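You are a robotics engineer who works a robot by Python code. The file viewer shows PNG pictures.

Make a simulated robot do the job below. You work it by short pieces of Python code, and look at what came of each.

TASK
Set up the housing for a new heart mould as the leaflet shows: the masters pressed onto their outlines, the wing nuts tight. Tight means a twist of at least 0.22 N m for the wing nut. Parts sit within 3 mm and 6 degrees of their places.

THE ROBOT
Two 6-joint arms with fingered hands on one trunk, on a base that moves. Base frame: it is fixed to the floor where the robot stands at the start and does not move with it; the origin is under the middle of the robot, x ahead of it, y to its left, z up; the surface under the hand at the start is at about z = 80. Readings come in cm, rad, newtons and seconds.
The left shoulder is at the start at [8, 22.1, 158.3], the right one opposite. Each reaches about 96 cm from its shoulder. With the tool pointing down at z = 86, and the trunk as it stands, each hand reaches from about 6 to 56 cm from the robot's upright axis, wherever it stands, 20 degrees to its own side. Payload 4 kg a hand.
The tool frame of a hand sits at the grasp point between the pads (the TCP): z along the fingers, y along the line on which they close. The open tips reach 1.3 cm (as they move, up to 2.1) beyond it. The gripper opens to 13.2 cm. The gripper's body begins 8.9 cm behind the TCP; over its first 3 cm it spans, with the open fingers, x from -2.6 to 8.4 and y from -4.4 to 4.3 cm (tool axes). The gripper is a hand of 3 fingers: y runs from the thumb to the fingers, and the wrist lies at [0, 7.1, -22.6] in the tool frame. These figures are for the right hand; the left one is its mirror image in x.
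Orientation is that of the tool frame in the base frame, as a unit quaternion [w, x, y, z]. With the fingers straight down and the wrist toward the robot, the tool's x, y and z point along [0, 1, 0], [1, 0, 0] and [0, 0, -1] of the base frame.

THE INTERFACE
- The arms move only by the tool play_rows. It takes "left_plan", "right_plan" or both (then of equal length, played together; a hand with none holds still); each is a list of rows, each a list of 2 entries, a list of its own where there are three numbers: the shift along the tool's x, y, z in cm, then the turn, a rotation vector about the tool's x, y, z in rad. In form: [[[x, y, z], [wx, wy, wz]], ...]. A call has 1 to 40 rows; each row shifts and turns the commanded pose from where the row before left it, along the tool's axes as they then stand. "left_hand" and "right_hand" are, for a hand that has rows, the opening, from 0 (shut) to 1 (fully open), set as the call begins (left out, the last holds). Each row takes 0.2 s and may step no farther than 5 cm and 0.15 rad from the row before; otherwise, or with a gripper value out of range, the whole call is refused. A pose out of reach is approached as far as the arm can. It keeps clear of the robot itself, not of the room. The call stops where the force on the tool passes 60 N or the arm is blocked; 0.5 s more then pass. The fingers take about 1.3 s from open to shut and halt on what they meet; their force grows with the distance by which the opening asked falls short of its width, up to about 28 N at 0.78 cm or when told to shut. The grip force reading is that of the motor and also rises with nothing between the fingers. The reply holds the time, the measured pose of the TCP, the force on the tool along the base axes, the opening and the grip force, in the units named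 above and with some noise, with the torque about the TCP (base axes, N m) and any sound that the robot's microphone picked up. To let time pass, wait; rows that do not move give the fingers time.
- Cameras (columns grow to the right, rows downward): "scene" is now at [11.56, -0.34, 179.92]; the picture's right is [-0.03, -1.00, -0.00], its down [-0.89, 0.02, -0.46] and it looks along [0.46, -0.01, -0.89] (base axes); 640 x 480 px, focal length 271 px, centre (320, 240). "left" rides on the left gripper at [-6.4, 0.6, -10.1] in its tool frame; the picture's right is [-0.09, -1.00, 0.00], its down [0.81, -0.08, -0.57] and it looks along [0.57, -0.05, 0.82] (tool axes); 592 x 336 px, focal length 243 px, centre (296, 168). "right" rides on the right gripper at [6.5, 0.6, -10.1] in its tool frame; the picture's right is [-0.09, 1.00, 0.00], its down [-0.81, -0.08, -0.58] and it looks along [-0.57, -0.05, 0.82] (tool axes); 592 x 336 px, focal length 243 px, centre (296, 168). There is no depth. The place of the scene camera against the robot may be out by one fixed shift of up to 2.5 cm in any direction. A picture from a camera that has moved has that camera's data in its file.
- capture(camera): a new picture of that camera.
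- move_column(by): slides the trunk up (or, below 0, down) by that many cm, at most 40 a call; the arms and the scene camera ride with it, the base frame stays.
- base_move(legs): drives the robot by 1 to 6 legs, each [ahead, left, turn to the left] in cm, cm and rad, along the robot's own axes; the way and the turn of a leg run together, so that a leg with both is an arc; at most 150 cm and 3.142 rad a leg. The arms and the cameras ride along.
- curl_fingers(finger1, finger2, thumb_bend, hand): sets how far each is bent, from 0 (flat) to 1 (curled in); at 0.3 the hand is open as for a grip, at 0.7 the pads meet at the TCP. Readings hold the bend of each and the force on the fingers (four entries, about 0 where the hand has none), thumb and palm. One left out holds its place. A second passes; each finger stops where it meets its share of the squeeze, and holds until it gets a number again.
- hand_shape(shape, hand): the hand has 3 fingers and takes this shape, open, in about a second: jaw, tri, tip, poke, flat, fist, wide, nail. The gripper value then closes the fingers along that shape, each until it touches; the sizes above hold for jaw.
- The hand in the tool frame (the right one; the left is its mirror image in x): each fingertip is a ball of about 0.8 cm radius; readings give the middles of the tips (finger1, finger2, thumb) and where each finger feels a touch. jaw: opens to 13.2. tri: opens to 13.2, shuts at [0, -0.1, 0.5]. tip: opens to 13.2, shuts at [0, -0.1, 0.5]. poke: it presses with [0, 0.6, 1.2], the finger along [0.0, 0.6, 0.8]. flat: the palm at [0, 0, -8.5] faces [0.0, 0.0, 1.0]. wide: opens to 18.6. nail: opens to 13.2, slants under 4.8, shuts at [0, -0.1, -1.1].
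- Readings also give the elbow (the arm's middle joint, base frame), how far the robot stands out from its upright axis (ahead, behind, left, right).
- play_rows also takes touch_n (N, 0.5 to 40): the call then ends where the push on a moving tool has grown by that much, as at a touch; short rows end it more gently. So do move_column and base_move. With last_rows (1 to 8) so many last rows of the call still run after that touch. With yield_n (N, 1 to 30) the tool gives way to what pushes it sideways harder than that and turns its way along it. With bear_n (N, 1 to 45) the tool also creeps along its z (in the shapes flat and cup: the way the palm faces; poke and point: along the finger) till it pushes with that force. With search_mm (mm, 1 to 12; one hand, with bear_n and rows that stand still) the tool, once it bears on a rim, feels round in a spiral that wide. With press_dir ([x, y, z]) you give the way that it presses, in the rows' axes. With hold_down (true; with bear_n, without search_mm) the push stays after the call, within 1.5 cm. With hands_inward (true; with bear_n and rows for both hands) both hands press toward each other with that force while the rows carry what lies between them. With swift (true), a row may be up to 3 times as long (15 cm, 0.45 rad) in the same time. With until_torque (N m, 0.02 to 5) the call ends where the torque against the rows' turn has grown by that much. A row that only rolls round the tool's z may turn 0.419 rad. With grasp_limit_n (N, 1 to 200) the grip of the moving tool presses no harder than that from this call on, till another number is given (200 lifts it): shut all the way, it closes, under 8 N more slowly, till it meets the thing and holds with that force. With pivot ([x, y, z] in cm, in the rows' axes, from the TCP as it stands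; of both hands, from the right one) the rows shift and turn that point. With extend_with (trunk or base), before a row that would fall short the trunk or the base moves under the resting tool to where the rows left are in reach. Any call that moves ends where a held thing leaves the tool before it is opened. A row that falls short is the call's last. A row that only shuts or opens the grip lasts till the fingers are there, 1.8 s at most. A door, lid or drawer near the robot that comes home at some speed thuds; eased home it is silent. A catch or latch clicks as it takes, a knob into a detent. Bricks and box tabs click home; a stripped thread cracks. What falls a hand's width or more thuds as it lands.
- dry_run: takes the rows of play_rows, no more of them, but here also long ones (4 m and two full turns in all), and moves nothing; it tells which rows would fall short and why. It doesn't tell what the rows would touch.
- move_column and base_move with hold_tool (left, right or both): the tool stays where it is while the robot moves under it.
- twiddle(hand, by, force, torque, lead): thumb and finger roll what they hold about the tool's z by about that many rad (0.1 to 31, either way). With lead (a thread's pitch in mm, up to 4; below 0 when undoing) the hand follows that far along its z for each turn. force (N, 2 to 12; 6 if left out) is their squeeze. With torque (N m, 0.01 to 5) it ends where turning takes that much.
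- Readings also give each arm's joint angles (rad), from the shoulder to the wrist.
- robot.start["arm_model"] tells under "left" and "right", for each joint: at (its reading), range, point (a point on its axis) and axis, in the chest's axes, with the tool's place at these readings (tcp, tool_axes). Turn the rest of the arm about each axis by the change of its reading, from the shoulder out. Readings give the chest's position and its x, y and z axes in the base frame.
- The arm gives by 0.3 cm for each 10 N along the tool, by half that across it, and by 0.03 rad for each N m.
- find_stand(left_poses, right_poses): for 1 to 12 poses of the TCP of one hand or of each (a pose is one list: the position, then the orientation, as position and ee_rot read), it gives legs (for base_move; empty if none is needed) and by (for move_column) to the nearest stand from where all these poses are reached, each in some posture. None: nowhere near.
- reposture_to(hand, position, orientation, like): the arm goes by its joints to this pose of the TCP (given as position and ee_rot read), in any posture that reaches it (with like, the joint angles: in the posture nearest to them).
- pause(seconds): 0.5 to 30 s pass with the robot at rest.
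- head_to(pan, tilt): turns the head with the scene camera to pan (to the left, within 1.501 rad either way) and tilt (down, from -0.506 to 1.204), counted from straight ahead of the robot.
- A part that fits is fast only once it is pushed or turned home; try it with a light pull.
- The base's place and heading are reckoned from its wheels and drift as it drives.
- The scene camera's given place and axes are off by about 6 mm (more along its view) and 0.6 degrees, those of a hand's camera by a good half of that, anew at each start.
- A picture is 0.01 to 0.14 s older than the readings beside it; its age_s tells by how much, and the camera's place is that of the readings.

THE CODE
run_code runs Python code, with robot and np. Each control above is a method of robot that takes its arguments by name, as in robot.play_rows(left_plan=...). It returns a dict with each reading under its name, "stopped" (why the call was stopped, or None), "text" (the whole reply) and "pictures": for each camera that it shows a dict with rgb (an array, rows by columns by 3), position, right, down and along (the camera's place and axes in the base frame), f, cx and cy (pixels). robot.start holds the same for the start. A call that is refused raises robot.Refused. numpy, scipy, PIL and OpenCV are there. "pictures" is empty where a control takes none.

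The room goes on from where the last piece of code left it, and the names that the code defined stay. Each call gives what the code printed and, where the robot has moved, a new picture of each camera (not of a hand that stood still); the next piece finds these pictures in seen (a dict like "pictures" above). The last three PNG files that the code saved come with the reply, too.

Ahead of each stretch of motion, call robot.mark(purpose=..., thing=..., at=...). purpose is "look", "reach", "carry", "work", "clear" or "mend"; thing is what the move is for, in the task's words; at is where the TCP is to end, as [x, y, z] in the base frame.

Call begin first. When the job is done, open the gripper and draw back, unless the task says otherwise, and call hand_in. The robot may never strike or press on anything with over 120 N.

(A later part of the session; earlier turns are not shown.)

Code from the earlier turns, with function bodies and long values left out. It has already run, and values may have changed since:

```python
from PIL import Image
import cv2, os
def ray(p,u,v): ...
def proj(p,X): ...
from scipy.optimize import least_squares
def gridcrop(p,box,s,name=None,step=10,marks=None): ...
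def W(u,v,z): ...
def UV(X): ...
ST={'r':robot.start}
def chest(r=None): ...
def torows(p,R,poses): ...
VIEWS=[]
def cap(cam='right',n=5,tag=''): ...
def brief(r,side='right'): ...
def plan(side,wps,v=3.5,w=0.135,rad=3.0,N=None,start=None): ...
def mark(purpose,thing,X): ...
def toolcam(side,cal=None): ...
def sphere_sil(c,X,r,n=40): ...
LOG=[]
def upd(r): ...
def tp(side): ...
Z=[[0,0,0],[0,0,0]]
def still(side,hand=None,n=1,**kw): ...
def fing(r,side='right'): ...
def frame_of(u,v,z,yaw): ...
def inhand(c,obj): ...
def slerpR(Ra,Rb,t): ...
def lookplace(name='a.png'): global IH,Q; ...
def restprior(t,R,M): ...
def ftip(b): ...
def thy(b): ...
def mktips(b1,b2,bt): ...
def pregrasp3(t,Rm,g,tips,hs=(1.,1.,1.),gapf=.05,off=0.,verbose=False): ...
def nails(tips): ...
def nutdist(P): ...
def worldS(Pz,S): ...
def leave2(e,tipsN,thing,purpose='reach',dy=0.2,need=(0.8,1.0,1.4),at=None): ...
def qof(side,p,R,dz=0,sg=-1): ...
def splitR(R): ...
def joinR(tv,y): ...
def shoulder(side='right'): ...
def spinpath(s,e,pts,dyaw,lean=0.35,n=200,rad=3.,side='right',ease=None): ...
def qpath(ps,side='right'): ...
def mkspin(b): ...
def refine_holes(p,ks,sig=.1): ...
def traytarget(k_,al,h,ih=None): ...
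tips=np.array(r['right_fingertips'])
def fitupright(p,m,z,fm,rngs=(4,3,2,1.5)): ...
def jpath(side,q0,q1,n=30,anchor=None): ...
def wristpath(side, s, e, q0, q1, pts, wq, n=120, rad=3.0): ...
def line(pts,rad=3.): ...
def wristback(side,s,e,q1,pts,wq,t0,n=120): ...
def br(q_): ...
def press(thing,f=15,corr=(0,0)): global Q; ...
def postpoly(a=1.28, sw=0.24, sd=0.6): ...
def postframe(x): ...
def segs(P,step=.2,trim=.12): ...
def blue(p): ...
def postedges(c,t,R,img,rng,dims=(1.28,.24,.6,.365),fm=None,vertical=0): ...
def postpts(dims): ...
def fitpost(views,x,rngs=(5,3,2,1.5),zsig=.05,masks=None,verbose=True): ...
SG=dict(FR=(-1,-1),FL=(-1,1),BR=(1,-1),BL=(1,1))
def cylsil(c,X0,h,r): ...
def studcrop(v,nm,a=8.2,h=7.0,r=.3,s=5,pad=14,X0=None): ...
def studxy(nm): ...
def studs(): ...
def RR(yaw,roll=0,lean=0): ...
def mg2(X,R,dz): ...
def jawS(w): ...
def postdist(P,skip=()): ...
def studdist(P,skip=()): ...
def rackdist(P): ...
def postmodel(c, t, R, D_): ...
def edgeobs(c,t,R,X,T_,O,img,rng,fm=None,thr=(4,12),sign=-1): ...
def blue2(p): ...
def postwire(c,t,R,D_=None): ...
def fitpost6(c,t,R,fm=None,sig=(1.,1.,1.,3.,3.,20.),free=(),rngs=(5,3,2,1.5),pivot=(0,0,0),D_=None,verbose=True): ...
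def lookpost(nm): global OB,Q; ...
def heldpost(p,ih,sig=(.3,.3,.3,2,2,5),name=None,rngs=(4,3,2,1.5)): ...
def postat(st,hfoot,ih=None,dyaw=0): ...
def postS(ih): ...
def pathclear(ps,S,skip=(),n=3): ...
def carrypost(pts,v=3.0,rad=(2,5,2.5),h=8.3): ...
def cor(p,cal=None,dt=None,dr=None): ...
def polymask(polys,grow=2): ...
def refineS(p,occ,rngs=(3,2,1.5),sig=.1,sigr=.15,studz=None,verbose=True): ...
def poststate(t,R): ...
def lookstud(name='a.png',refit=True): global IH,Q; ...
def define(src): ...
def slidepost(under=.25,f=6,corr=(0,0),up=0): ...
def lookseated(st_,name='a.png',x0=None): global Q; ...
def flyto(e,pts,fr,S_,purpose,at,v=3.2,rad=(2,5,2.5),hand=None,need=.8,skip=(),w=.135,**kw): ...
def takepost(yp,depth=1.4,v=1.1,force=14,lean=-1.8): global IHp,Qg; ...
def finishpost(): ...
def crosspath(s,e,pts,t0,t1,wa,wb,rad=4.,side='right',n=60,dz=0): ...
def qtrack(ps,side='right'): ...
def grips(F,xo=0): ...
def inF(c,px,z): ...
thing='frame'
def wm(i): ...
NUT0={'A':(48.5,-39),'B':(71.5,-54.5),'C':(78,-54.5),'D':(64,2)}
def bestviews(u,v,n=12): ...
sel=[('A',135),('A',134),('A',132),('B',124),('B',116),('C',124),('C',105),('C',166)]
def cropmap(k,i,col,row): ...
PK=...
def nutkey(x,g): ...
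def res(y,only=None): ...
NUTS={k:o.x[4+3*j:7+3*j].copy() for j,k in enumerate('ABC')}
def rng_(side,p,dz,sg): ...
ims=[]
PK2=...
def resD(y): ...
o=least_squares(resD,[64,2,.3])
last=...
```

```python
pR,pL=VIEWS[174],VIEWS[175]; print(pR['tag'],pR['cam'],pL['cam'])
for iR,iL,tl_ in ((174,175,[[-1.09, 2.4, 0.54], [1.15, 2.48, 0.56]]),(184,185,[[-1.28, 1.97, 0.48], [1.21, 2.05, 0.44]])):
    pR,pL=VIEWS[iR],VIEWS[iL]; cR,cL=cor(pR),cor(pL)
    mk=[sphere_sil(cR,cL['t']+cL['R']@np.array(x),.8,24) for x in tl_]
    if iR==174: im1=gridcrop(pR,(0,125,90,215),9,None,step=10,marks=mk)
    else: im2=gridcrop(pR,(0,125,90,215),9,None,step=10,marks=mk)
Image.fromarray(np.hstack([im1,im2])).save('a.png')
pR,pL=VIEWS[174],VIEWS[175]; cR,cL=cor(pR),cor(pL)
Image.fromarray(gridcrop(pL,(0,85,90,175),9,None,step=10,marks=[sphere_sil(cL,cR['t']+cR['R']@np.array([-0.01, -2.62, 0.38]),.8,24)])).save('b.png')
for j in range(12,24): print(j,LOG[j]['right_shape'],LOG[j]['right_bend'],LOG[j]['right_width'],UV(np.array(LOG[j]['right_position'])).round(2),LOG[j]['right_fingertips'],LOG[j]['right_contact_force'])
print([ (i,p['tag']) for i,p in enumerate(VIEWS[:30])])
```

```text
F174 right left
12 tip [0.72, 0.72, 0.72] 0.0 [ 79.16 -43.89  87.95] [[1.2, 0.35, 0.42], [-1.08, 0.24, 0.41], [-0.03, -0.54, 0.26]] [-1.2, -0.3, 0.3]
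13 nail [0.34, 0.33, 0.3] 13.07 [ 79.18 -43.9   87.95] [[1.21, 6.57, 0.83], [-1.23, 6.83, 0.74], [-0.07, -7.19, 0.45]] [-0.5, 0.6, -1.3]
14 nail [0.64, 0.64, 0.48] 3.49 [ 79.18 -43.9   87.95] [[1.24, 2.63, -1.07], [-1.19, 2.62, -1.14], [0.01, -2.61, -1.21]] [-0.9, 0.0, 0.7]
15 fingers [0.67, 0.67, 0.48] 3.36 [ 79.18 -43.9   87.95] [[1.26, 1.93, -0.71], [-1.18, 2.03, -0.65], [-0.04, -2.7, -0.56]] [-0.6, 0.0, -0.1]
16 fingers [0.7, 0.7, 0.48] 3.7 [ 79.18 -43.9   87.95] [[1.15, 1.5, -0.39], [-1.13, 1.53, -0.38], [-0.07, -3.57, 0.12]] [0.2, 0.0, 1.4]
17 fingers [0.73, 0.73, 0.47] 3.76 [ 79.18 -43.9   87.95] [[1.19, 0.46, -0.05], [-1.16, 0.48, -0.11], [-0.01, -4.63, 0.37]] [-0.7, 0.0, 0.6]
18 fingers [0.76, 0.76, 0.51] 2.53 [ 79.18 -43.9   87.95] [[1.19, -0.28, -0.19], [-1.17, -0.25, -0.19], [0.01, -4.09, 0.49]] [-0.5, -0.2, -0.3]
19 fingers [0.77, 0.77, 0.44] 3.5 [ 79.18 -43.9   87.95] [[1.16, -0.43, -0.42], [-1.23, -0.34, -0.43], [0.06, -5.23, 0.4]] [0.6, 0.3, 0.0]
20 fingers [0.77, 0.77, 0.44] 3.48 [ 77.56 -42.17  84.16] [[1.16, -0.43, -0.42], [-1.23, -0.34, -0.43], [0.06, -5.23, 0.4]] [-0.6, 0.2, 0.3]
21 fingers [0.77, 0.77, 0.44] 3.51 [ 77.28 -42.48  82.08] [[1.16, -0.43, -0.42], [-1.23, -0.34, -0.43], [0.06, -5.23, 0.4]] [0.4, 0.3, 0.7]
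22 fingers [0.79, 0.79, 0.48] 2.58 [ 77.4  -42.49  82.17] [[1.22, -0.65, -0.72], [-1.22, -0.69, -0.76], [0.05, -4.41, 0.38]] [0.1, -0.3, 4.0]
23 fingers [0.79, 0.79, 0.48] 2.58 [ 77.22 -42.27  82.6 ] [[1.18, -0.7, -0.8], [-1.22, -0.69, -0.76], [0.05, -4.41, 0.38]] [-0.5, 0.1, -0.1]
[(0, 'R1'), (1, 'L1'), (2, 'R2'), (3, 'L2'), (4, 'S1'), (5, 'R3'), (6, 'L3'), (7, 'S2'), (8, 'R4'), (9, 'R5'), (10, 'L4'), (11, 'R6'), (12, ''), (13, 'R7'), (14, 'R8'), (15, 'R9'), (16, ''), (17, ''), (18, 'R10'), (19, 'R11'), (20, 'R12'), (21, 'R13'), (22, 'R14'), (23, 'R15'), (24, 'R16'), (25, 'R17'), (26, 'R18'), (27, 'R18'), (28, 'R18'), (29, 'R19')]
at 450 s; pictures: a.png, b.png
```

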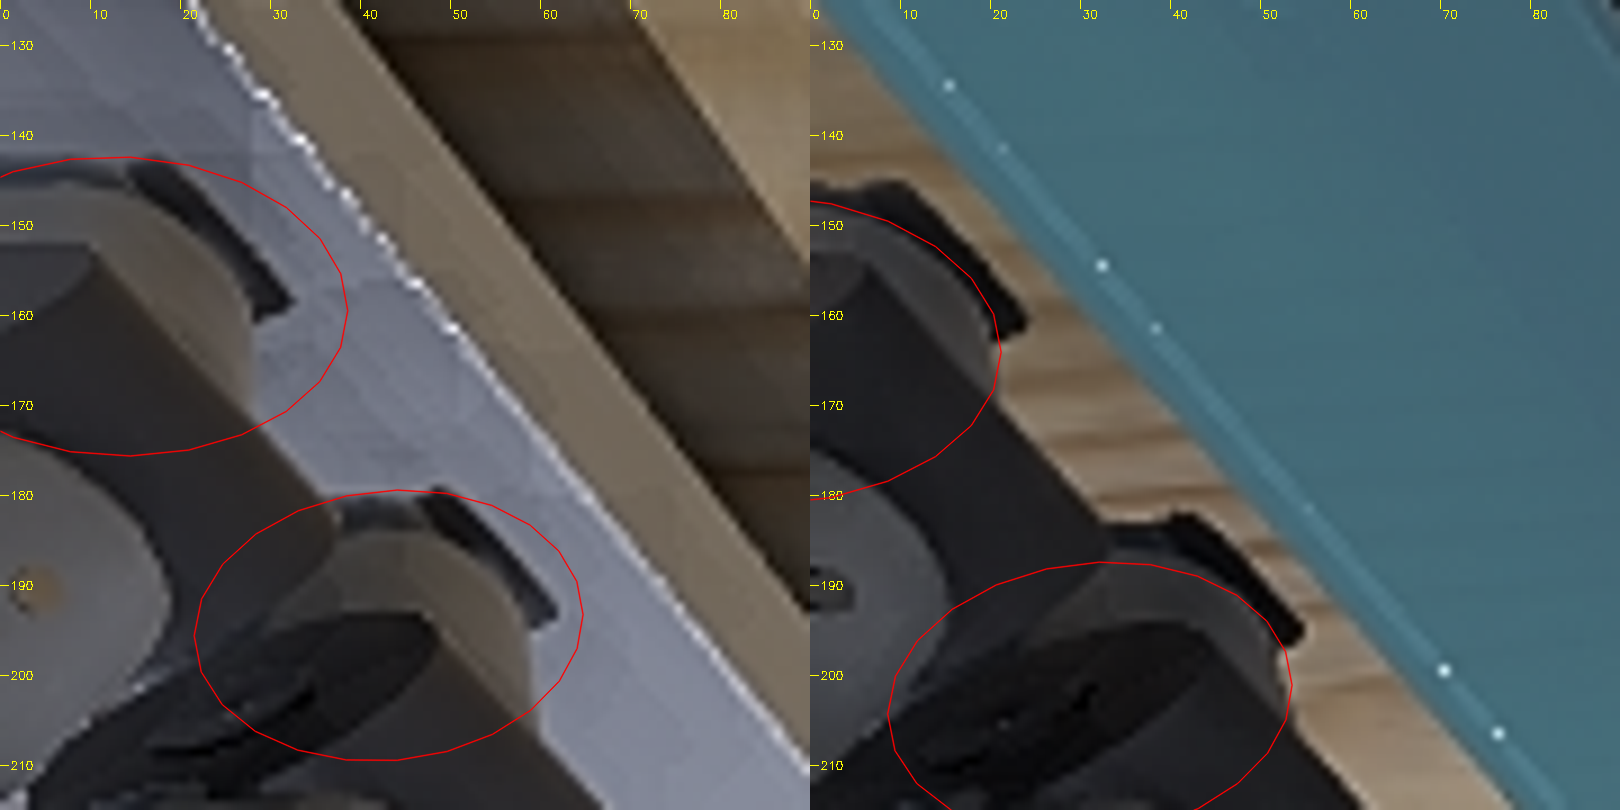

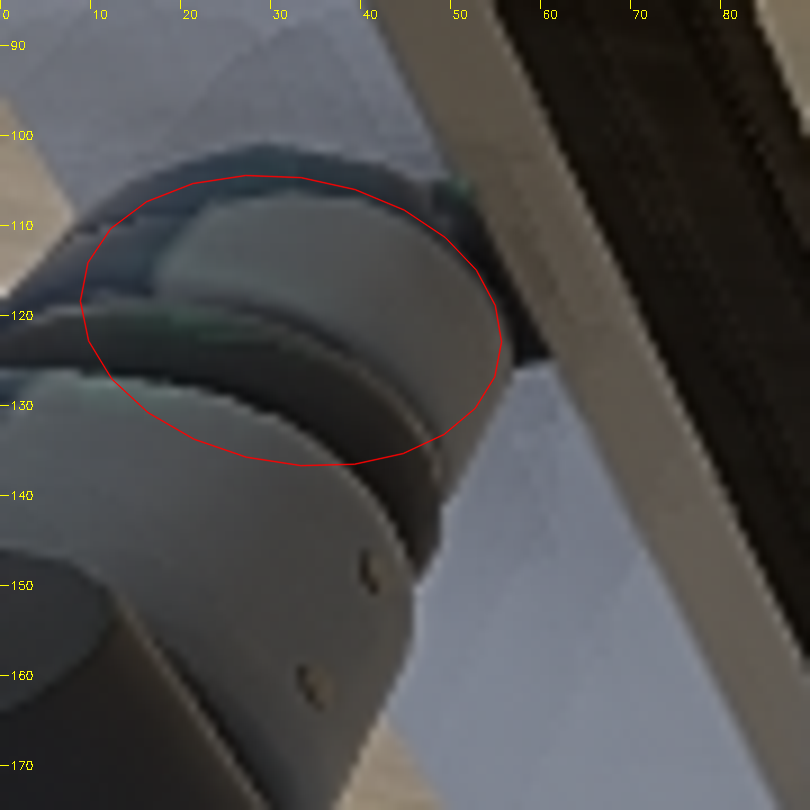

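```python
for dz in (1.5,0,-2,-4,-6,-8):
    print(dz,[(side[0]+k,y,sg,round(float(qof(side,W(*NUTS[k][:2],79.8),RR(y,0,-2),dz=dz,sg=sg)[1]),2),round(float(qof(side,W(*NUTS[k][:2],79.8),RR(y,0,-2),dz=dz,sg=sg)[0][3]),2)) for side,k,y,sg in (('right','A',236.1,-1),('right','B',290.4,-1),('right','C',153.9,1),('left','D',284.6,-1))])
for dz in (0,-2,-4):
    print(dz,[(side[0]+k,rng_(side,W(*studxy(k),88.8),dz,sg)) for side,k,sg in (('right','FR',-1),('right','BR',-1),('right','FL',1),('left','BL',-1))])
print(ST['r']['trunk travel left (down, up)'],ST['r']["right joints allow a turn about the tool's z of"],ST['r']["left joints allow a turn about the tool's z of"])
Image.fromarray(VIEWS[25]['rgb']).resize((1184,672),Image.BICUBIC).save('a.png')
```

```text
1.5 [('rA', 236.1, -1, 0.74, 1.47), ('rB', 290.4, -1, 0.27, 0.31), ('rC', 153.9, 1, 0.36, 0.58), ('lD', 284.6, -1, -9.0, nan)]
0 [('rA', 236.1, -1, 0.72, 1.54), ('rB', 290.4, -1, 0.55, 0.58), ('rC', 153.9, 1, 0.26, 0.73), ('lD', 284.6, -1, -9.0, nan)]
-2 [('rA', 236.1, -1, 0.69, 1.62), ('rB', 290.4, -1, 0.47, 0.77), ('rC', 153.9, 1, 0.18, 0.88), ('lD', 284.6, -1, 0.34, 0.38)]
-4 [('rA', 236.1, -1, 0.67, 1.7), ('rB', 290.4, -1, 0.39, 0.9), ('rC', 153.9, 1, 0.13, 1.0), ('lD', 284.6, -1, 0.61, 0.64)]
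-6 [('rA', 236.1, -1, 0.65, 1.78), ('rB', 290.4, -1, 0.33, 1.01), ('rC', 153.9, 1, 0.1, 1.1), ('lD', 284.6, -1, 0.61, 0.8)]
-8 [('rA', 236.1, -1, 0.63, 1.85), ('rB', 290.4, -1, 0.27, 1.11), ('rC', 153.9, 1, 0.07, 1.19), ('lD', 284.6, -1, 0.55, 0.92)]
0 [('rFR', [(105, 225), (240, 360)]), ('rBR', [(80, 200), (220, 345)]), ('rFL', [(110, 225), (270, 385)]), ('lBL', [(10, 160), (180, 335)])]
-2 [('rFR', [(110, 225), (240, 350)]), ('rBR', [(85, 200), (220, 335)]), ('rFL', [(120, 220), (270, 375)]), ('lBL', [(35, 160), (180, 310)])]
-4 [('rFR', [(120, 220), (240, 345)]), ('rBR', [(95, 200), (220, 330)]), ('rFL', [(130, 220), (270, 365)]), ('lBL', [(45, 160), (180, 300)])]
[-82.1, 1.9] [0.698, -1.571] [1.571, -0.873]
at 450 s; pictures: a.png
```

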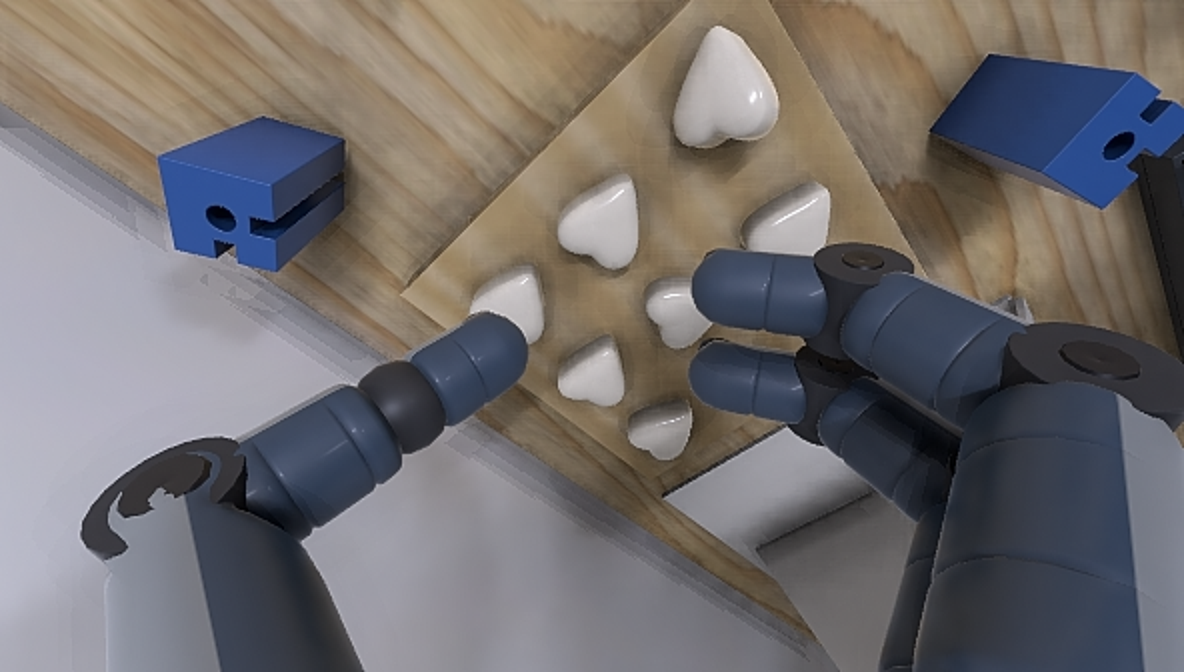

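```python
c0=toolcam('right')
def onx(px,x): d_=ray(c0,*px); return (c0['position']+d_*(x-c0['position'][0])/d_[0]).round(2)
print(onx((431.5,131),2.1),onx((549,179),2.3),onx((200,203),0),onx((85,245),1.1))
r=upd(robot.play_rows(right_plan=[Z],left_plan=[Z],right_hand=.27,left_hand=.27)) if False else None
sR=tp('right'); sL=tp('left')
eR=(W(*NUTS['A'][:2],90.6),RR(236.1,0,-2)); eL=(W(*NUTS['D'][:2],91.0),RR(284.6,0,-2))
_,psR,_=plan('right',[(sR[0]+[0,0,4.2],sR[1]),eR],v=2.0,w=.1,rad=[1.5],start=sR)
_,psL,_=plan('left',[(sL[0]+[0,0,5.0],sL[1]),eL],v=2.6,w=.1,rad=[1.5],start=sL); n=max(len(psR),len(psL))
_,psR,_=plan('right',[(sR[0]+[0,0,4.2],sR[1]),eR],rad=[1.5],start=sR,N=n); _,psL,_=plan('left',[(sL[0]+[0,0,5.0],sL[1]),eL],rad=[1.5],start=sL,N=n)
SL=jawS(3.6)*[-1,1,1,1]; print(n,pathclear([sR]+psR,jawS(3.6)),pathclear([sL]+psL,SL),[UV(p_[0]).round(1).tolist() for p_ in psR],[UV(p_[0]).round(1).tolist() for p_ in psL])
print(robot.dry_run(right_plan=torows(*sR,psR),left_plan=torows(*sL,psL))['text'][:300])
```

```text
[ 2.1   4.49 -2.15] [ 2.3   5.75 -5.27] [ 0.   -4.21 -2.75] [ 1.1  -6.29 -5.45]
11 [ 6.   4.9 15.3  4.9] [ 3.6  4.4  7.  26.3] [[53.3, -30.3, 88.6], [53.3, -30.3, 90.5], [52.8, -31.2, 91.6], [52.2, -32.3, 91.5], [51.5, -33.4, 91.3], [50.9, -34.5, 91.2], [50.3, -35.5, 91.0], [49.7, -36.6, 90.9], [49.1, -37.7, 90.7], [48.6, -38.4, 90.6], [48.5, -38.8, 90.6]] [[53.1, -14.1, 88.6], [53.1, -14.0, 91.2], [54.2, -12.4, 92.2], [55.6, -10.3, 92.0], [57.0, -8.1, 91.9], [58.4, -6.0, 91.7], [59.9, -3.9, 91.5], [61.3, -1.7, 91.3], [62.7, 0.4, 91.2], [63.7, 1.9, 91.1], [64.1, 2.5, 91.0]]
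every row is in reach
left fingertips at the last pose, as now bent (base frame): [[61.2, 16.6, 90.5], [63.3, 17.8, 90.5], [60.4, 20.6, 90.5]]
right fingertips at the last pose, as now bent (base frame): [[57.0, -27.4, 90.0], [54.7, -26.6, 90.0], [57.1, -23.3, 90.1]]
at 450 s; pictures: scene
```

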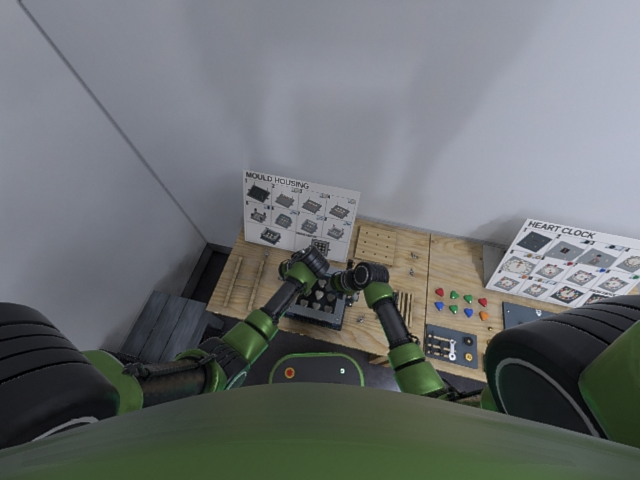

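```python
define('''
def housedist(P):
    Q_=np.maximum(np.abs((P[:,:2]-[52.955,-22.12])@r2(np.radians(PYAW)))-9.65,0); return (np.sqrt((Q_**2).sum(1)+np.maximum(P[:,2]-87.4,0)**2)-P[:,3]).min()
def houseclear(ps,S,n=3):
    return [round(float(min(housedist(worldS((a[0]*(1-t)+b[0]*t,slerpR(a[1],b[1],t)),S)) for t in np.arange(1,n+1)/n)),1) for a,b in zip(ps[:-1],ps[1:])]
def rackdist(P):
    Q_=np.maximum(np.abs(P[:,:2]-[56.13,-50.03])-[5.6,6.2],0); return (np.sqrt((Q_**2).sum(1)+np.maximum(P[:,2]-82.6,0)**2)-P[:,3]).min()
''')
eR=(W(*NUTS['A'][:2],84.2)+W(.13,.05,.1),RR(236.1,0,-2.5))
wR=[(sR[0]+[0,0,3.6],sR[1]),(eR[0]*[1,1,0]+[0,0,90.3]+W(0,-.5,0),slerpR(sR[1],eR[1],.9)),eR]; wL=[(sL[0]+[0,0,5.0],sL[1]),eL]
_,psR,_=plan('right',wR,v=2.0,w=.1,rad=[1.5,2],start=sR); n=len(psR); _,psL,_=plan('left',wL,rad=[1.5],start=sL,N=n)
print(n,pathclear([sR]+psR,jawS(3.6)),houseclear([sR]+psR,jawS(3.6)),houseclear([sL]+psL,SL))
t_=robot.dry_run(right_plan=torows(*sR,psR),left_plan=torows(*sL,psL))['text']; assert 'every row is in reach' in t_ and min(houseclear([sR]+psR,jawS(3.6))[2:])>.6
mark('clear',thing,sR[0]+[0,0,3.6])
r=upd(robot.play_rows(right_plan=[Z],left_plan=[Z],right_hand=.27,left_hand=.27)); brief(r); fing(r); fing(r,'left')
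thing='wing nut (front right)'; mark('reach',thing,W(*NUTS['A'][:2],81.5))
r=both(psR,psL,sR,sL)
Q=cap('right',n=8,tag='N%d'%len(VIEWS)); Q['dt']=W(-.13,-.05,-.1); c=cor(Q)
gridcrop(Q,(230,70,370,200),8,'a.png',step=10,marks=nutwire(c,*frame_of(*NUTS['A'][:2],80,NUTS['A'][2])));
```

```text
11 [ 6.   4.9 15.3  2.8] [-0.8, 0.6, 2.0, 2.2, 2.1, 2.4, 3.3, 3.7, 2.6, 1.9, 1.5] [-0.8, 0.9, 2.9, 3.4, 3.4, 3.8, 5.0, 6.5, 8.2, 9.7, 10.7]
t452.5 right uvz [ 53.24 -30.25  87.53] yaw 270.6 tilt [ 0.   -2.66] F [-0.4 -0.2  0.5] w 3.44 gf 0.0 stop: None
   > left_mean force: [-0.1, 0.37, 0.07]
   > right_mean force: [-0.12, -0.02, 0.1]
   tips [[1.23, 2.58, 0.49], [-1.18, 2.64, 0.57], [-0.07, -2.71, 0.47]] ff [0.0, 0.0, 0.1, 0.0, 0.0, 0.1] T [0.0, -0.01, 0.02]
   tips [[-1.2, 2.6, 0.43], [1.17, 2.61, 0.42], [-0.07, -2.58, 0.48]] ff [0.1, 0.1, 0.0, 0.0, 0.0, 0.1] T [-0.01, 0.03, -0.02]
t455.2 right uvz [ 48.48 -38.55  84.16] yaw 236.1 tilt [-1.45 -1.66] F [0.9 0.2 0.2] w 3.44 gf 0.0 stop: None
   tips [[1.23, 2.58, 0.49], [-1.18, 2.64, 0.57], [-0.07, -2.71, 0.47]] ff [0.1, 0.0, 0.0, 0.0, 0.0, 0.0] T [0.04, -0.01, -0.01]
t455.2 left uvz [64.09  2.77 90.97] yaw 284.5 tilt [ 0.09 -1.84] F [ 0.2 -0.1  0.9] w 3.61 gf 0.1 stop: None
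   tips [[-1.2, 2.6, 0.43], [1.17, 2.61, 0.42], [-0.07, -2.58, 0.48]] ff [0.0, 0.1, 0.0, 0.0, 0.0, 0.1] T [-0.04, 0.01, -0.01]
at 455 s; pictures: scene, right, left, a.png
```

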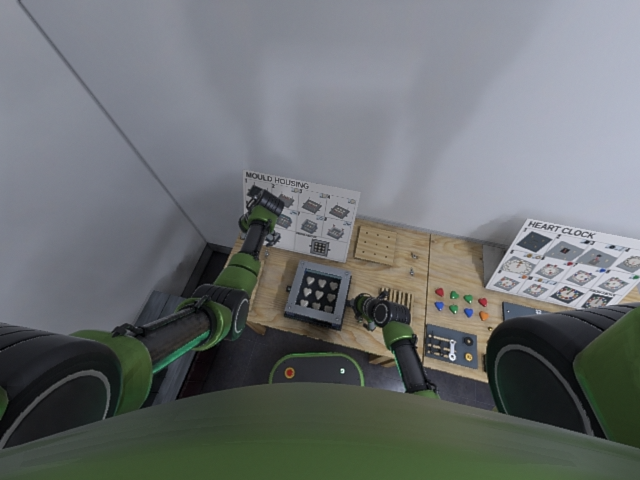

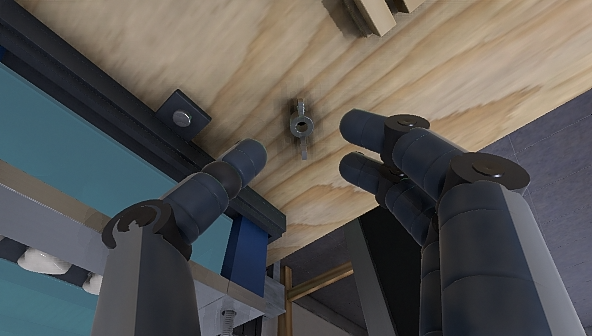

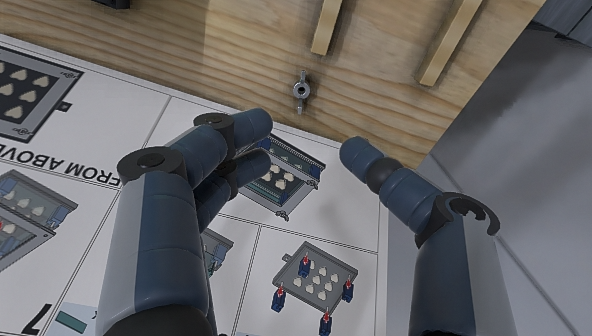

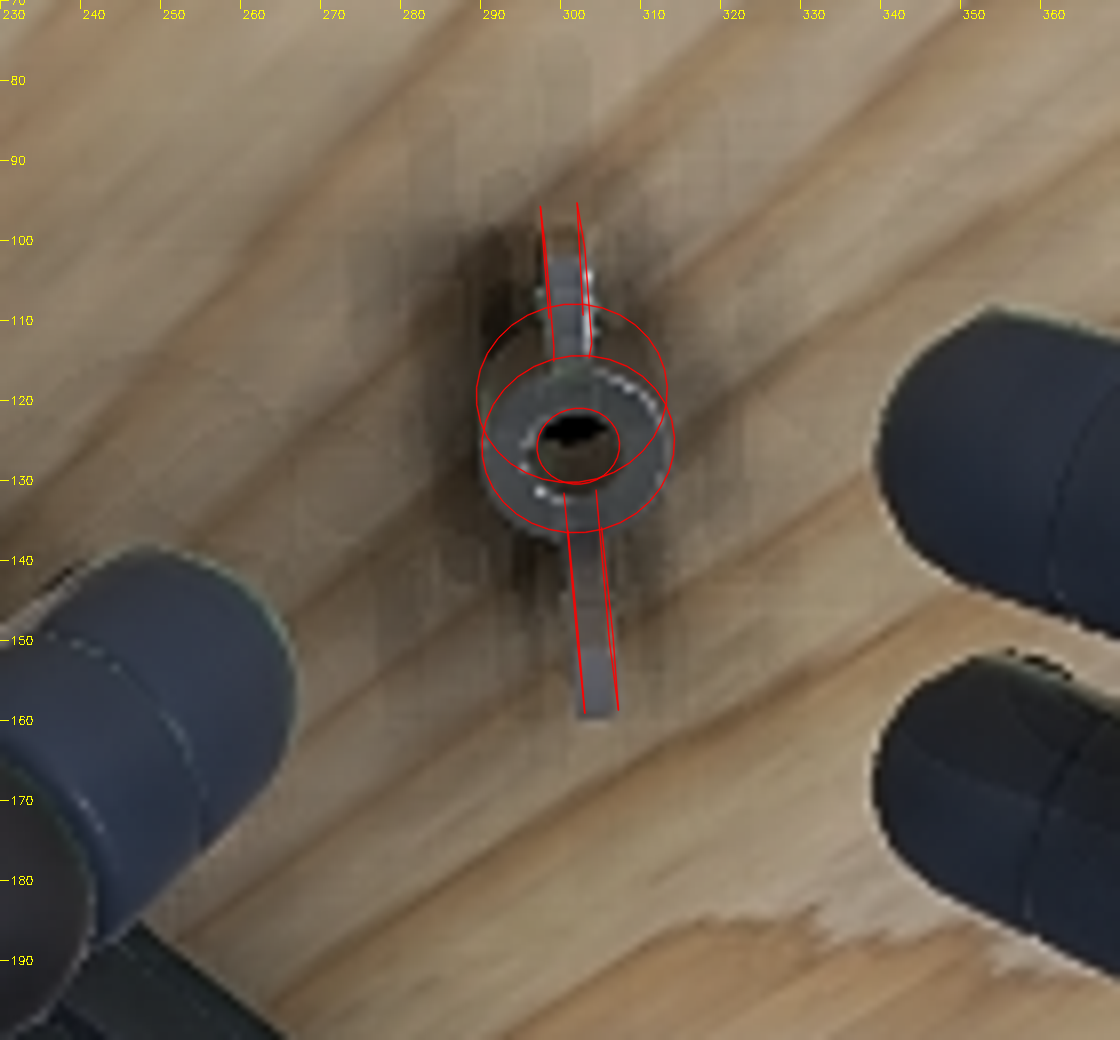

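```python
define('''
def nutedges(c,t,R,D_=None):
    D_=D_ or ND; cam=R.T@(c['position']-t); th=np.linspace(0,2*np.pi,36,endpoint=False); C=np.c_[np.cos(th),np.sin(th),0*th]; Tn=np.c_[-C[:,1],C[:,0],0*th]; X=[];T_=[];O=[];Wt=[]
    dv=cam[:2]/np.linalg.norm(cam[:2]); free=np.abs(C[:,1])>.35; toward=C[:,:2]@dv
    def add(x,t_,o,w): X.append(x); T_.append(np.broadcast_to(t_,x.shape)); O.append(np.broadcast_to(o,x.shape)); Wt.append(np.full(len(x),w))
    k=free&(toward<.1); add(C[k]*D_['rt']+[0,0,D_['hh']-.03],Tn[k],C[k],1.)
    k=free&(toward>.1); add(C[k]*D_['rb']+[0,0,.03],Tn[k],C[k],.6); add(C[k]*(D_['rt']-.02)+[0,0,D_['hh']-.02],Tn[k],C[k],.4)
    k=np.arange(36)%2==0; add(C[k]*(D_['rh']+.02)+[0,0,D_['hh']],Tn[k],-C[k],.5)
    for sx in (1,-1):
        xs=np.linspace(D_['r1']+.08,D_['R']-.08,5)*sx
        for sy in (1,-1):
            add(np.c_[xs,np.full(5,sy*D_['t']),np.full(5,D_['H'])],[1.,0,0],[0,sy*1.,0],1. if cam[1]*sy<1.2 else .5)
        for r_,so in ((D_['R'],1),(D_['r1'],-1)): add(np.c_[np.full(2,r_*sx),[-.05,.05],np.full(2,D_['H'])],[0,1.,0],[so*sx*1.,0,0],1.5 if so>0 else .7)
    return np.vstack(X),np.vstack(T_),np.vstack(O),np.concatenate(Wt)
def fitnut(c,t,R,fm=None,sig=(.3,.3,.02,.1,.1,5),rngs=(2.5,2,1.5,1.2),pivot=(0,0,.9),verbose=True):
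    x=np.zeros(6); pv=np.array(pivot,float); sg=np.r_[sig[:3],np.radians(sig[3:])]
    def P_(y): R1=R@Rot.from_rotvec(y[3:6]).as_matrix(); return t+R@(y[:3]+pv)-R1@pv,R1
    for rng in rngs:
        t1,R1=P_(x); X,T_,O,w0=nutedges(c,t1,R1); Xw=t1+X@R1.T; uv=proj(c,Xw); tg=proj(c,Xw+T_@R1.T*.05)-uv; tg/=np.linalg.norm(tg,axis=1)[:,None]; n=np.c_[tg[:,1],-tg[:,0]]; n*=np.sign((n*(proj(c,Xw+O@R1.T*.05)-uv)).sum(1))[:,None]
        tt_,gs=coledge(c['rgb'],uv,n,rng,None,off=max(1.6,rng*.8)); e=uv+n*tt_[:,None]; w=np.clip((gs-3)/12,0,1)*w0
        if fm is not None: w=w*((samp(fm,e)+samp(fm,e-n)+samp(fm,e+n))<.2)
        def f(y):
            t2,R2=P_(y); rr=((proj(c,t2+X@R2.T)-e)*n).sum(1)*w*.6; return np.r_[np.sign(rr)*.4*np.sqrt(np.log1p((rr/.4)**2)),y/sg*.3]
        o=least_squares(f,x,diff_step=1e-4,x_scale=.1); x=o.x
    if verbose: print('nut fit: shift',x[:3].round(2),'rot',np.degrees(x[3:]).round(1),'rms %.2f n %d'%(np.sqrt((o.fun[:-6]**2).sum()/((w*.6)**2).sum()),(w>0).sum()))
    return P_(x)
def nutpic(p,c,o,name='a.png',h=40,extra=[]):
    x,y=proj(c,o[0]+o[1][:,2]*.9).astype(int); bx=(x-h,y-h-6,x+h,y+h+14); Image.fromarray(np.hstack([gridcrop(p,bx,int(800/(2*h)),None,step=10),gridcrop(p,bx,int(800/(2*h)),None,step=10,marks=nutwire(c,*o)+extra)])).save(name)
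''')
side='right'
ON=fitnut(c,*frame_of(*NUTS['A'][:2],80,NUTS['A'][2]),fm=ownmask('right')); nutpic(Q,c,ON,'b.png'); print(UV(ON[0]).round(2))
define('''
def downonnut(side,ON,yaw,lean=-4,w=.136,yo=.24):
    global IHp
    h=np.degrees(np.arctan2(ON[1][1,0],ON[1][0,0])-PHI); y=yaw+((h+90-yaw+90)%180-90); R=RR(y,0,lean); p=ON[0]-RT(y)[:,1]*yo+[0,0,1.5]; s=vstart(Q)
    ps=[(p+[0,0,h_],R) for h_ in list(np.linspace(s[0][2]-p[2]-.5,.7,4))+[.4,.25,.1,-.05,-.2,-.35]]
    r=upd(robot.play_rows(**{side+'_plan':torows(*s,ps),side+'_hand':w},touch_n=2.5,grasp_limit_n=9)); brief(r,side); fing(r,side); return r
''')
r=downonnut('right',ON,236)
Q=cap('right',n=8,tag='N%d'%len(VIEWS)); Q['dt']=W(-.13,-.05,-.1); c=cor(Q); ON2=fitnut(c,*ON,fm=ownmask('right',1),rngs=(4,3,2,1.5)); nutpic(Q,c,ON2,h=50); IH=inhand(c,ON2); print(IH[0].round(2),((c['t']+tips('right')@c['R'].T-ON2[0])@ON2[1]).round(2))
```

```text
nut fit: shift [-0.07  0.03  0.  ] rot [0.  0.  0.1] rms 0.43 n 84
[ 48.42 -38.69  80.  ]
t457.9 right uvz [ 48.74 -38.29  81.54] yaw 236.1 tilt [-2.05 -3.25] F [-0.6  0.5  2.5] w 1.8 gf 0.0 stop: stopped in row 10 (right hand): the force on the tool changed by as much as was asked; the commanded pose now lies on the row's line, as far along as the tool got
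   > right_touch: [-, -, [-0.12, -1.94, 1.6]]
   > stopped in row 10 (right hand): the force on the tool changed by as much as was asked; the commanded pose now lies on the row's line, as far along as the tool got
   tips [[1.23, 1.62, 0.49], [-1.24, 1.72, 0.48], [0.02, -1.62, 0.44]] ff [0.1, 0.0, 0.1, 0.0, 2.8, 0.0] T [0.0, -0.03, 0.0]
nut fit: shift [ 0.02  0.04 -0.  ] rot [ 0.   0.  -1.1] rms 0.39 n 81
[0.05 0.26 1.46] [[ 1.2  -1.27  1.06]
 [-1.27 -1.42  1.07]
 [-0.07  1.94  0.89]]
at 458 s; pictures: scene, right, b.png, a.png
```

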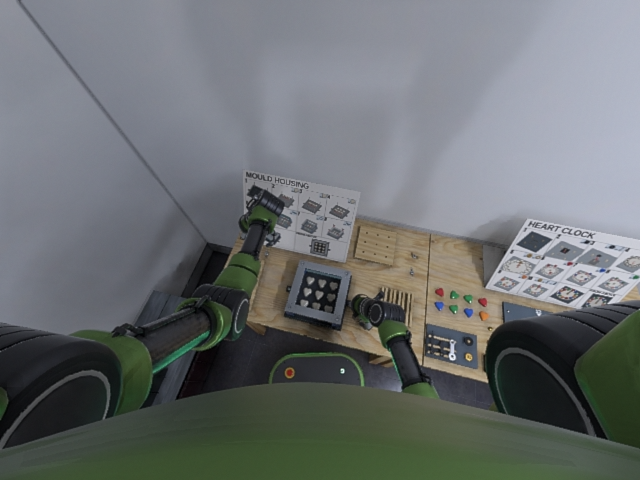

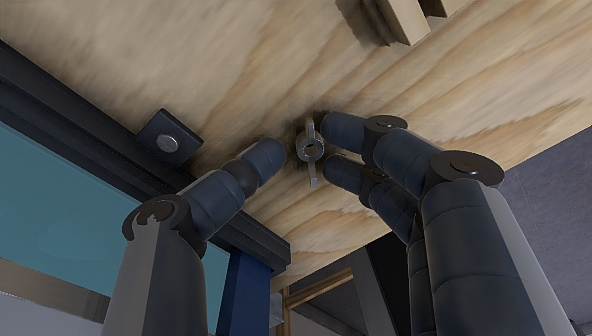

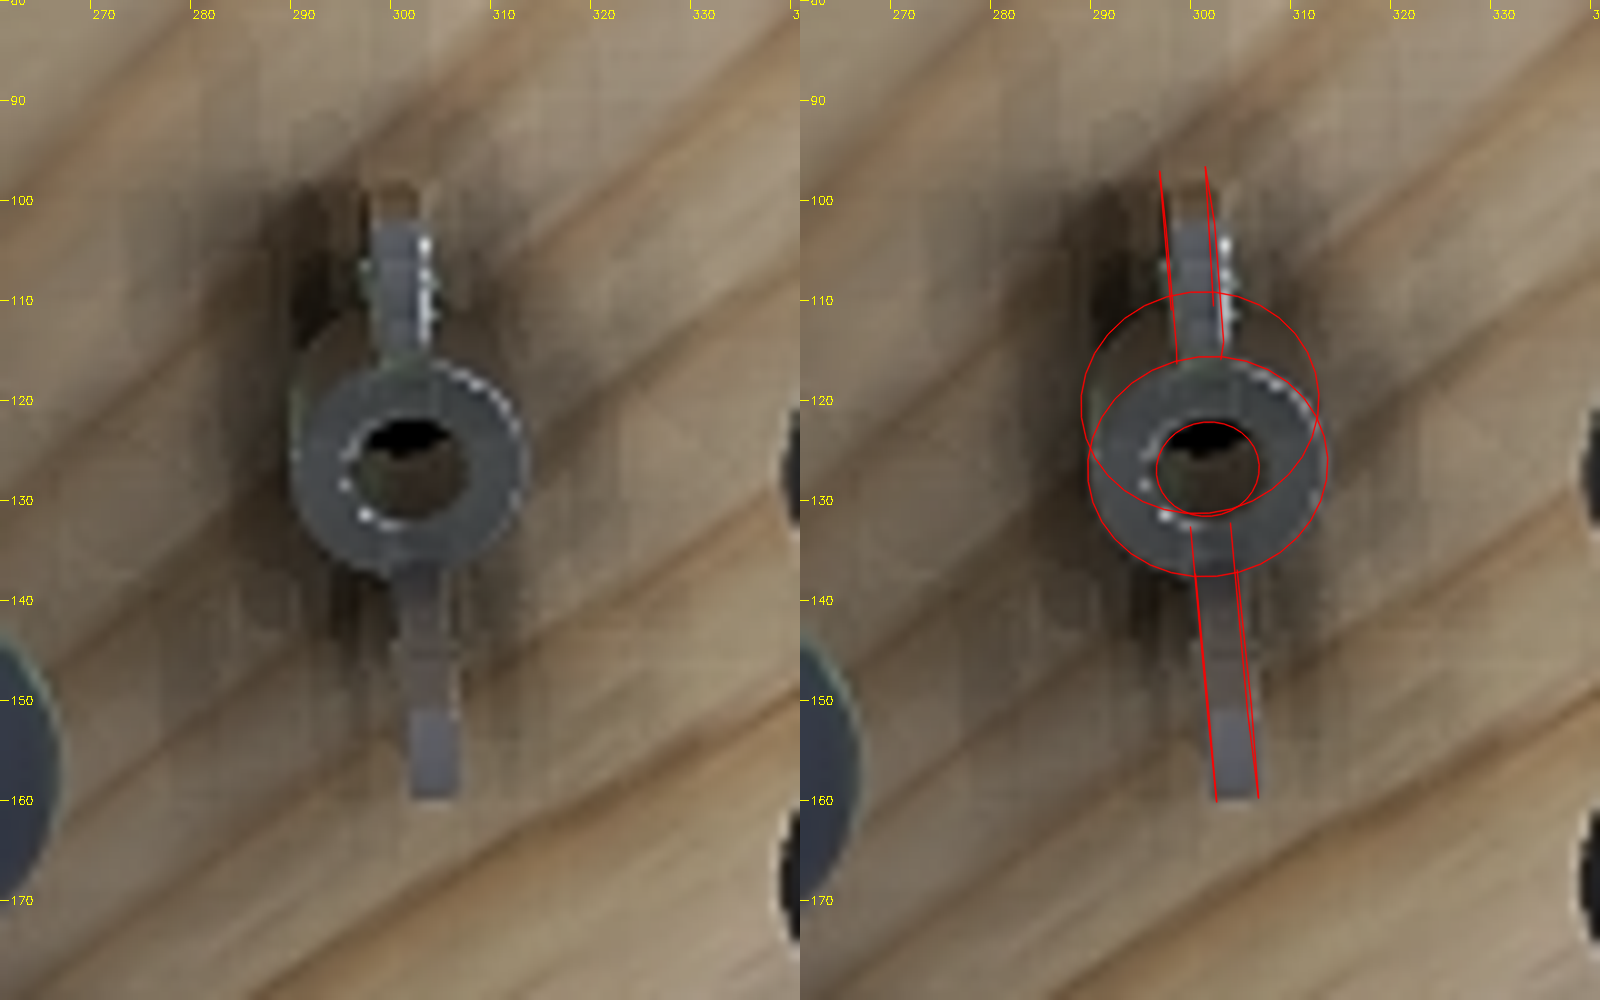

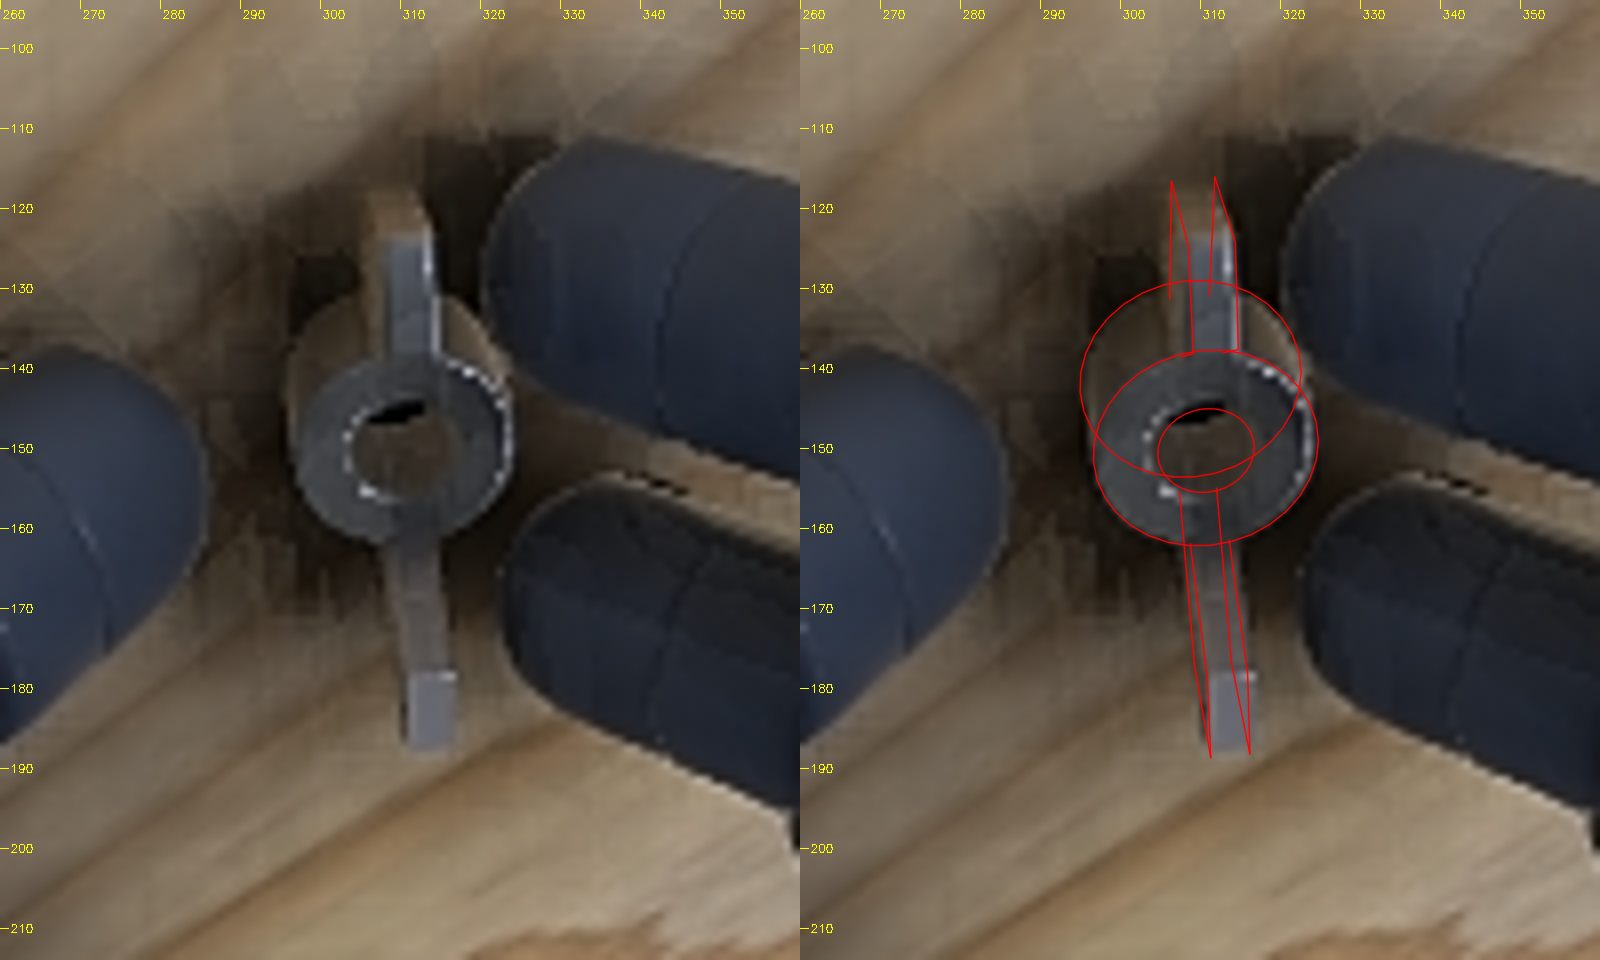

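```python
ND.update(rt=.68,rb=.68,t=.135,R=1.75,rh=.3)
define('''
def heldnut(side,ih,name='a.png',sig=(.3,.3,.1,8,3,8),rngs=(3,2.5,2,1.5),h=50):
    global Q
    Q=cap(side,n=8,tag='N%d'%len(VIEWS)); c=intool(Q,side); o=fitnut(c,*ih,fm=ownmask(side,0),sig=sig,rngs=rngs); nutpic(Q,c,o,name,h=h)
    print('   base in tool',o[0].round(2),'turn',np.degrees(Rot.from_matrix(np.diag([1,-1,-1.])@o[1]).as_rotvec()).round(1),'tips in nut',((tips(side)-o[0])@o[1]).round(2).tolist()); return o
''')
r=still('right',hand=0.0); fing(r)
IH=heldnut('right',IH)
```

```text
t459.1 right uvz [ 48.72 -38.32  81.52] yaw 236.1 tilt [-2.11 -3.32] F [-0.6  0.2  1.7] w 0.68 gf 8.4 stop: None
   > left_mean force: [-0.14, 0.09, -0.14]
   > right_mean force: [0.1, 0.26, 1.59]
   > right_touch: [[1.09, 0.47, 0.53], [-1.1, 0.62, 0.51], [0.05, -0.4, 0.56]]
   tips [[1.19, 1.14, 0.51], [-1.2, 1.12, 0.46], [-0.02, -0.93, 0.26]] ff [3.0, 3.5, 0.1, 0.0, 6.3, 0.0] T [0.0, 0.02, -0.02]
nut fit: shift [-0.02  0.09  0.06] rot [-0.2  1.7  2.8] rms 0.47 n 49
   base in tool [0.01 0.18 1.4 ] turn [3.6 1.8 1.7] tips in nut [[1.12, -0.94, 0.99], [-1.27, -0.85, 0.96], [-0.03, 1.18, 1.07]]
at 459 s; pictures: scene, right, a.png
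```

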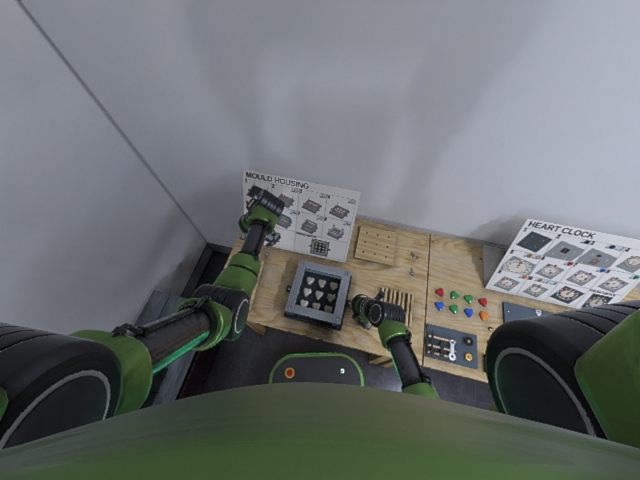

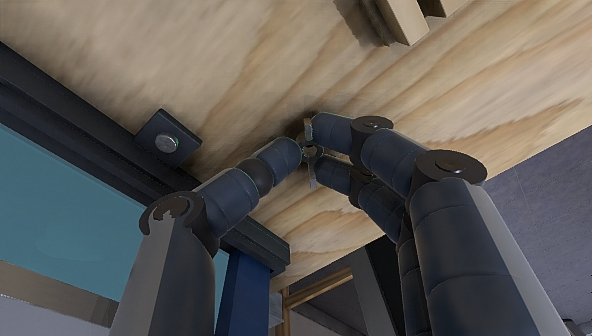

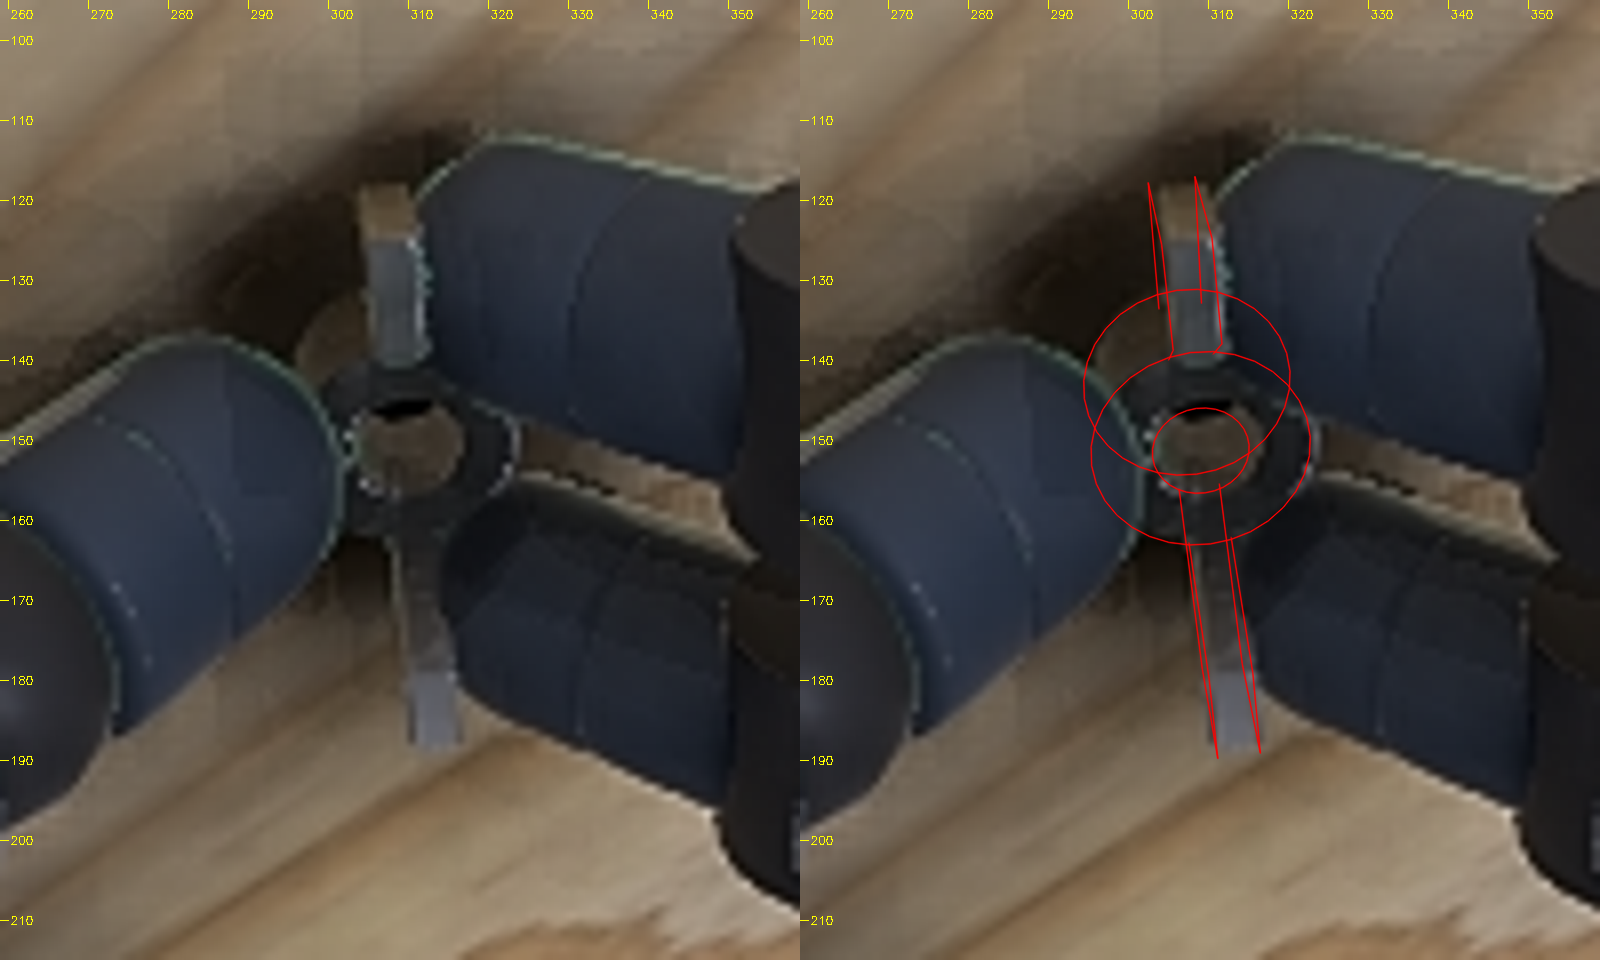

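```python
mark('carry',thing,W(*studxy('FR'),90.3))
t,R=tp('right'); r=upd(robot.play_rows(right_plan=torows(t,R,[(t+[0,0,.25],R),(t+[0,0,.5],R)]))); brief(r); fing(r)
IH1=heldnut('right',IH,name='b.png')
r=upd(robot.pause(seconds=1.5)); brief(r); fing(r)
IH2=heldnut('right',IH1)
```

```text
t460.1 right uvz [ 48.75 -38.4   81.99] yaw 236.2 tilt [-2.12 -3.42] F [ 0.7  0.1 -1.3] w 0.38 gf 8.8 stop: None
   > right_touch: [[0.94, 0.16, 0.71], [-0.99, 0.26, 0.7], [0.08, -0.31, 1.11]]
   tips [[1.21, 0.76, 0.33], [-1.22, 0.75, 0.47], [-0.02, -0.59, 0.24]] ff [1.6, 2.6, 0.1, 0.0, 5.6, 0.1] T [-0.01, 0.03, -0.04]
nut fit: shift [ 0.01  0.01 -0.  ] rot [-8.5 -2.   4.2] rms 0.57 n 28
   base in tool [0.06 0.3  1.4 ] turn [-4.8 -0.5  6. ] tips in nut [[1.1, -0.67, 1.01], [-1.31, -0.39, 0.9], [0.02, 0.79, 1.23]]
t461.6 right uvz [ 48.75 -38.39  81.99] yaw 236.2 tilt [-2.1 -3.4] F [0.2 0.5 0.4] w 0.36 gf 8.6 stop: None
   > left_mean force: [-0.33, -0.16, 0.19]
   > right_mean force: [-0.13, -0.09, -0.15]
   > right_touch: [[0.95, 0.18, 0.73], [-0.98, 0.26, 0.7], [0.01, -0.38, 1.07]]
   tips [[1.1, 0.7, 0.39], [-1.2, 0.73, 0.39], [-0.02, -0.59, 0.24]] ff [1.7, 2.7, 0.1, 0.0, 5.6, 0.1] T [0.01, 0.0, 0.03]
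nut fit: shift [ 0.02 -0.05 -0.02] rot [-0.9 -0.4  2. ] rms 0.45 n 20
   base in tool [0.09 0.36 1.41] turn [-5.7 -0.9  8. ] tips in nut [[0.96, -0.58, 0.96], [-1.32, -0.29, 1.01], [0.03, 0.83, 1.26]]
at 462 s; pictures: scene, right, b.png, a.png
```

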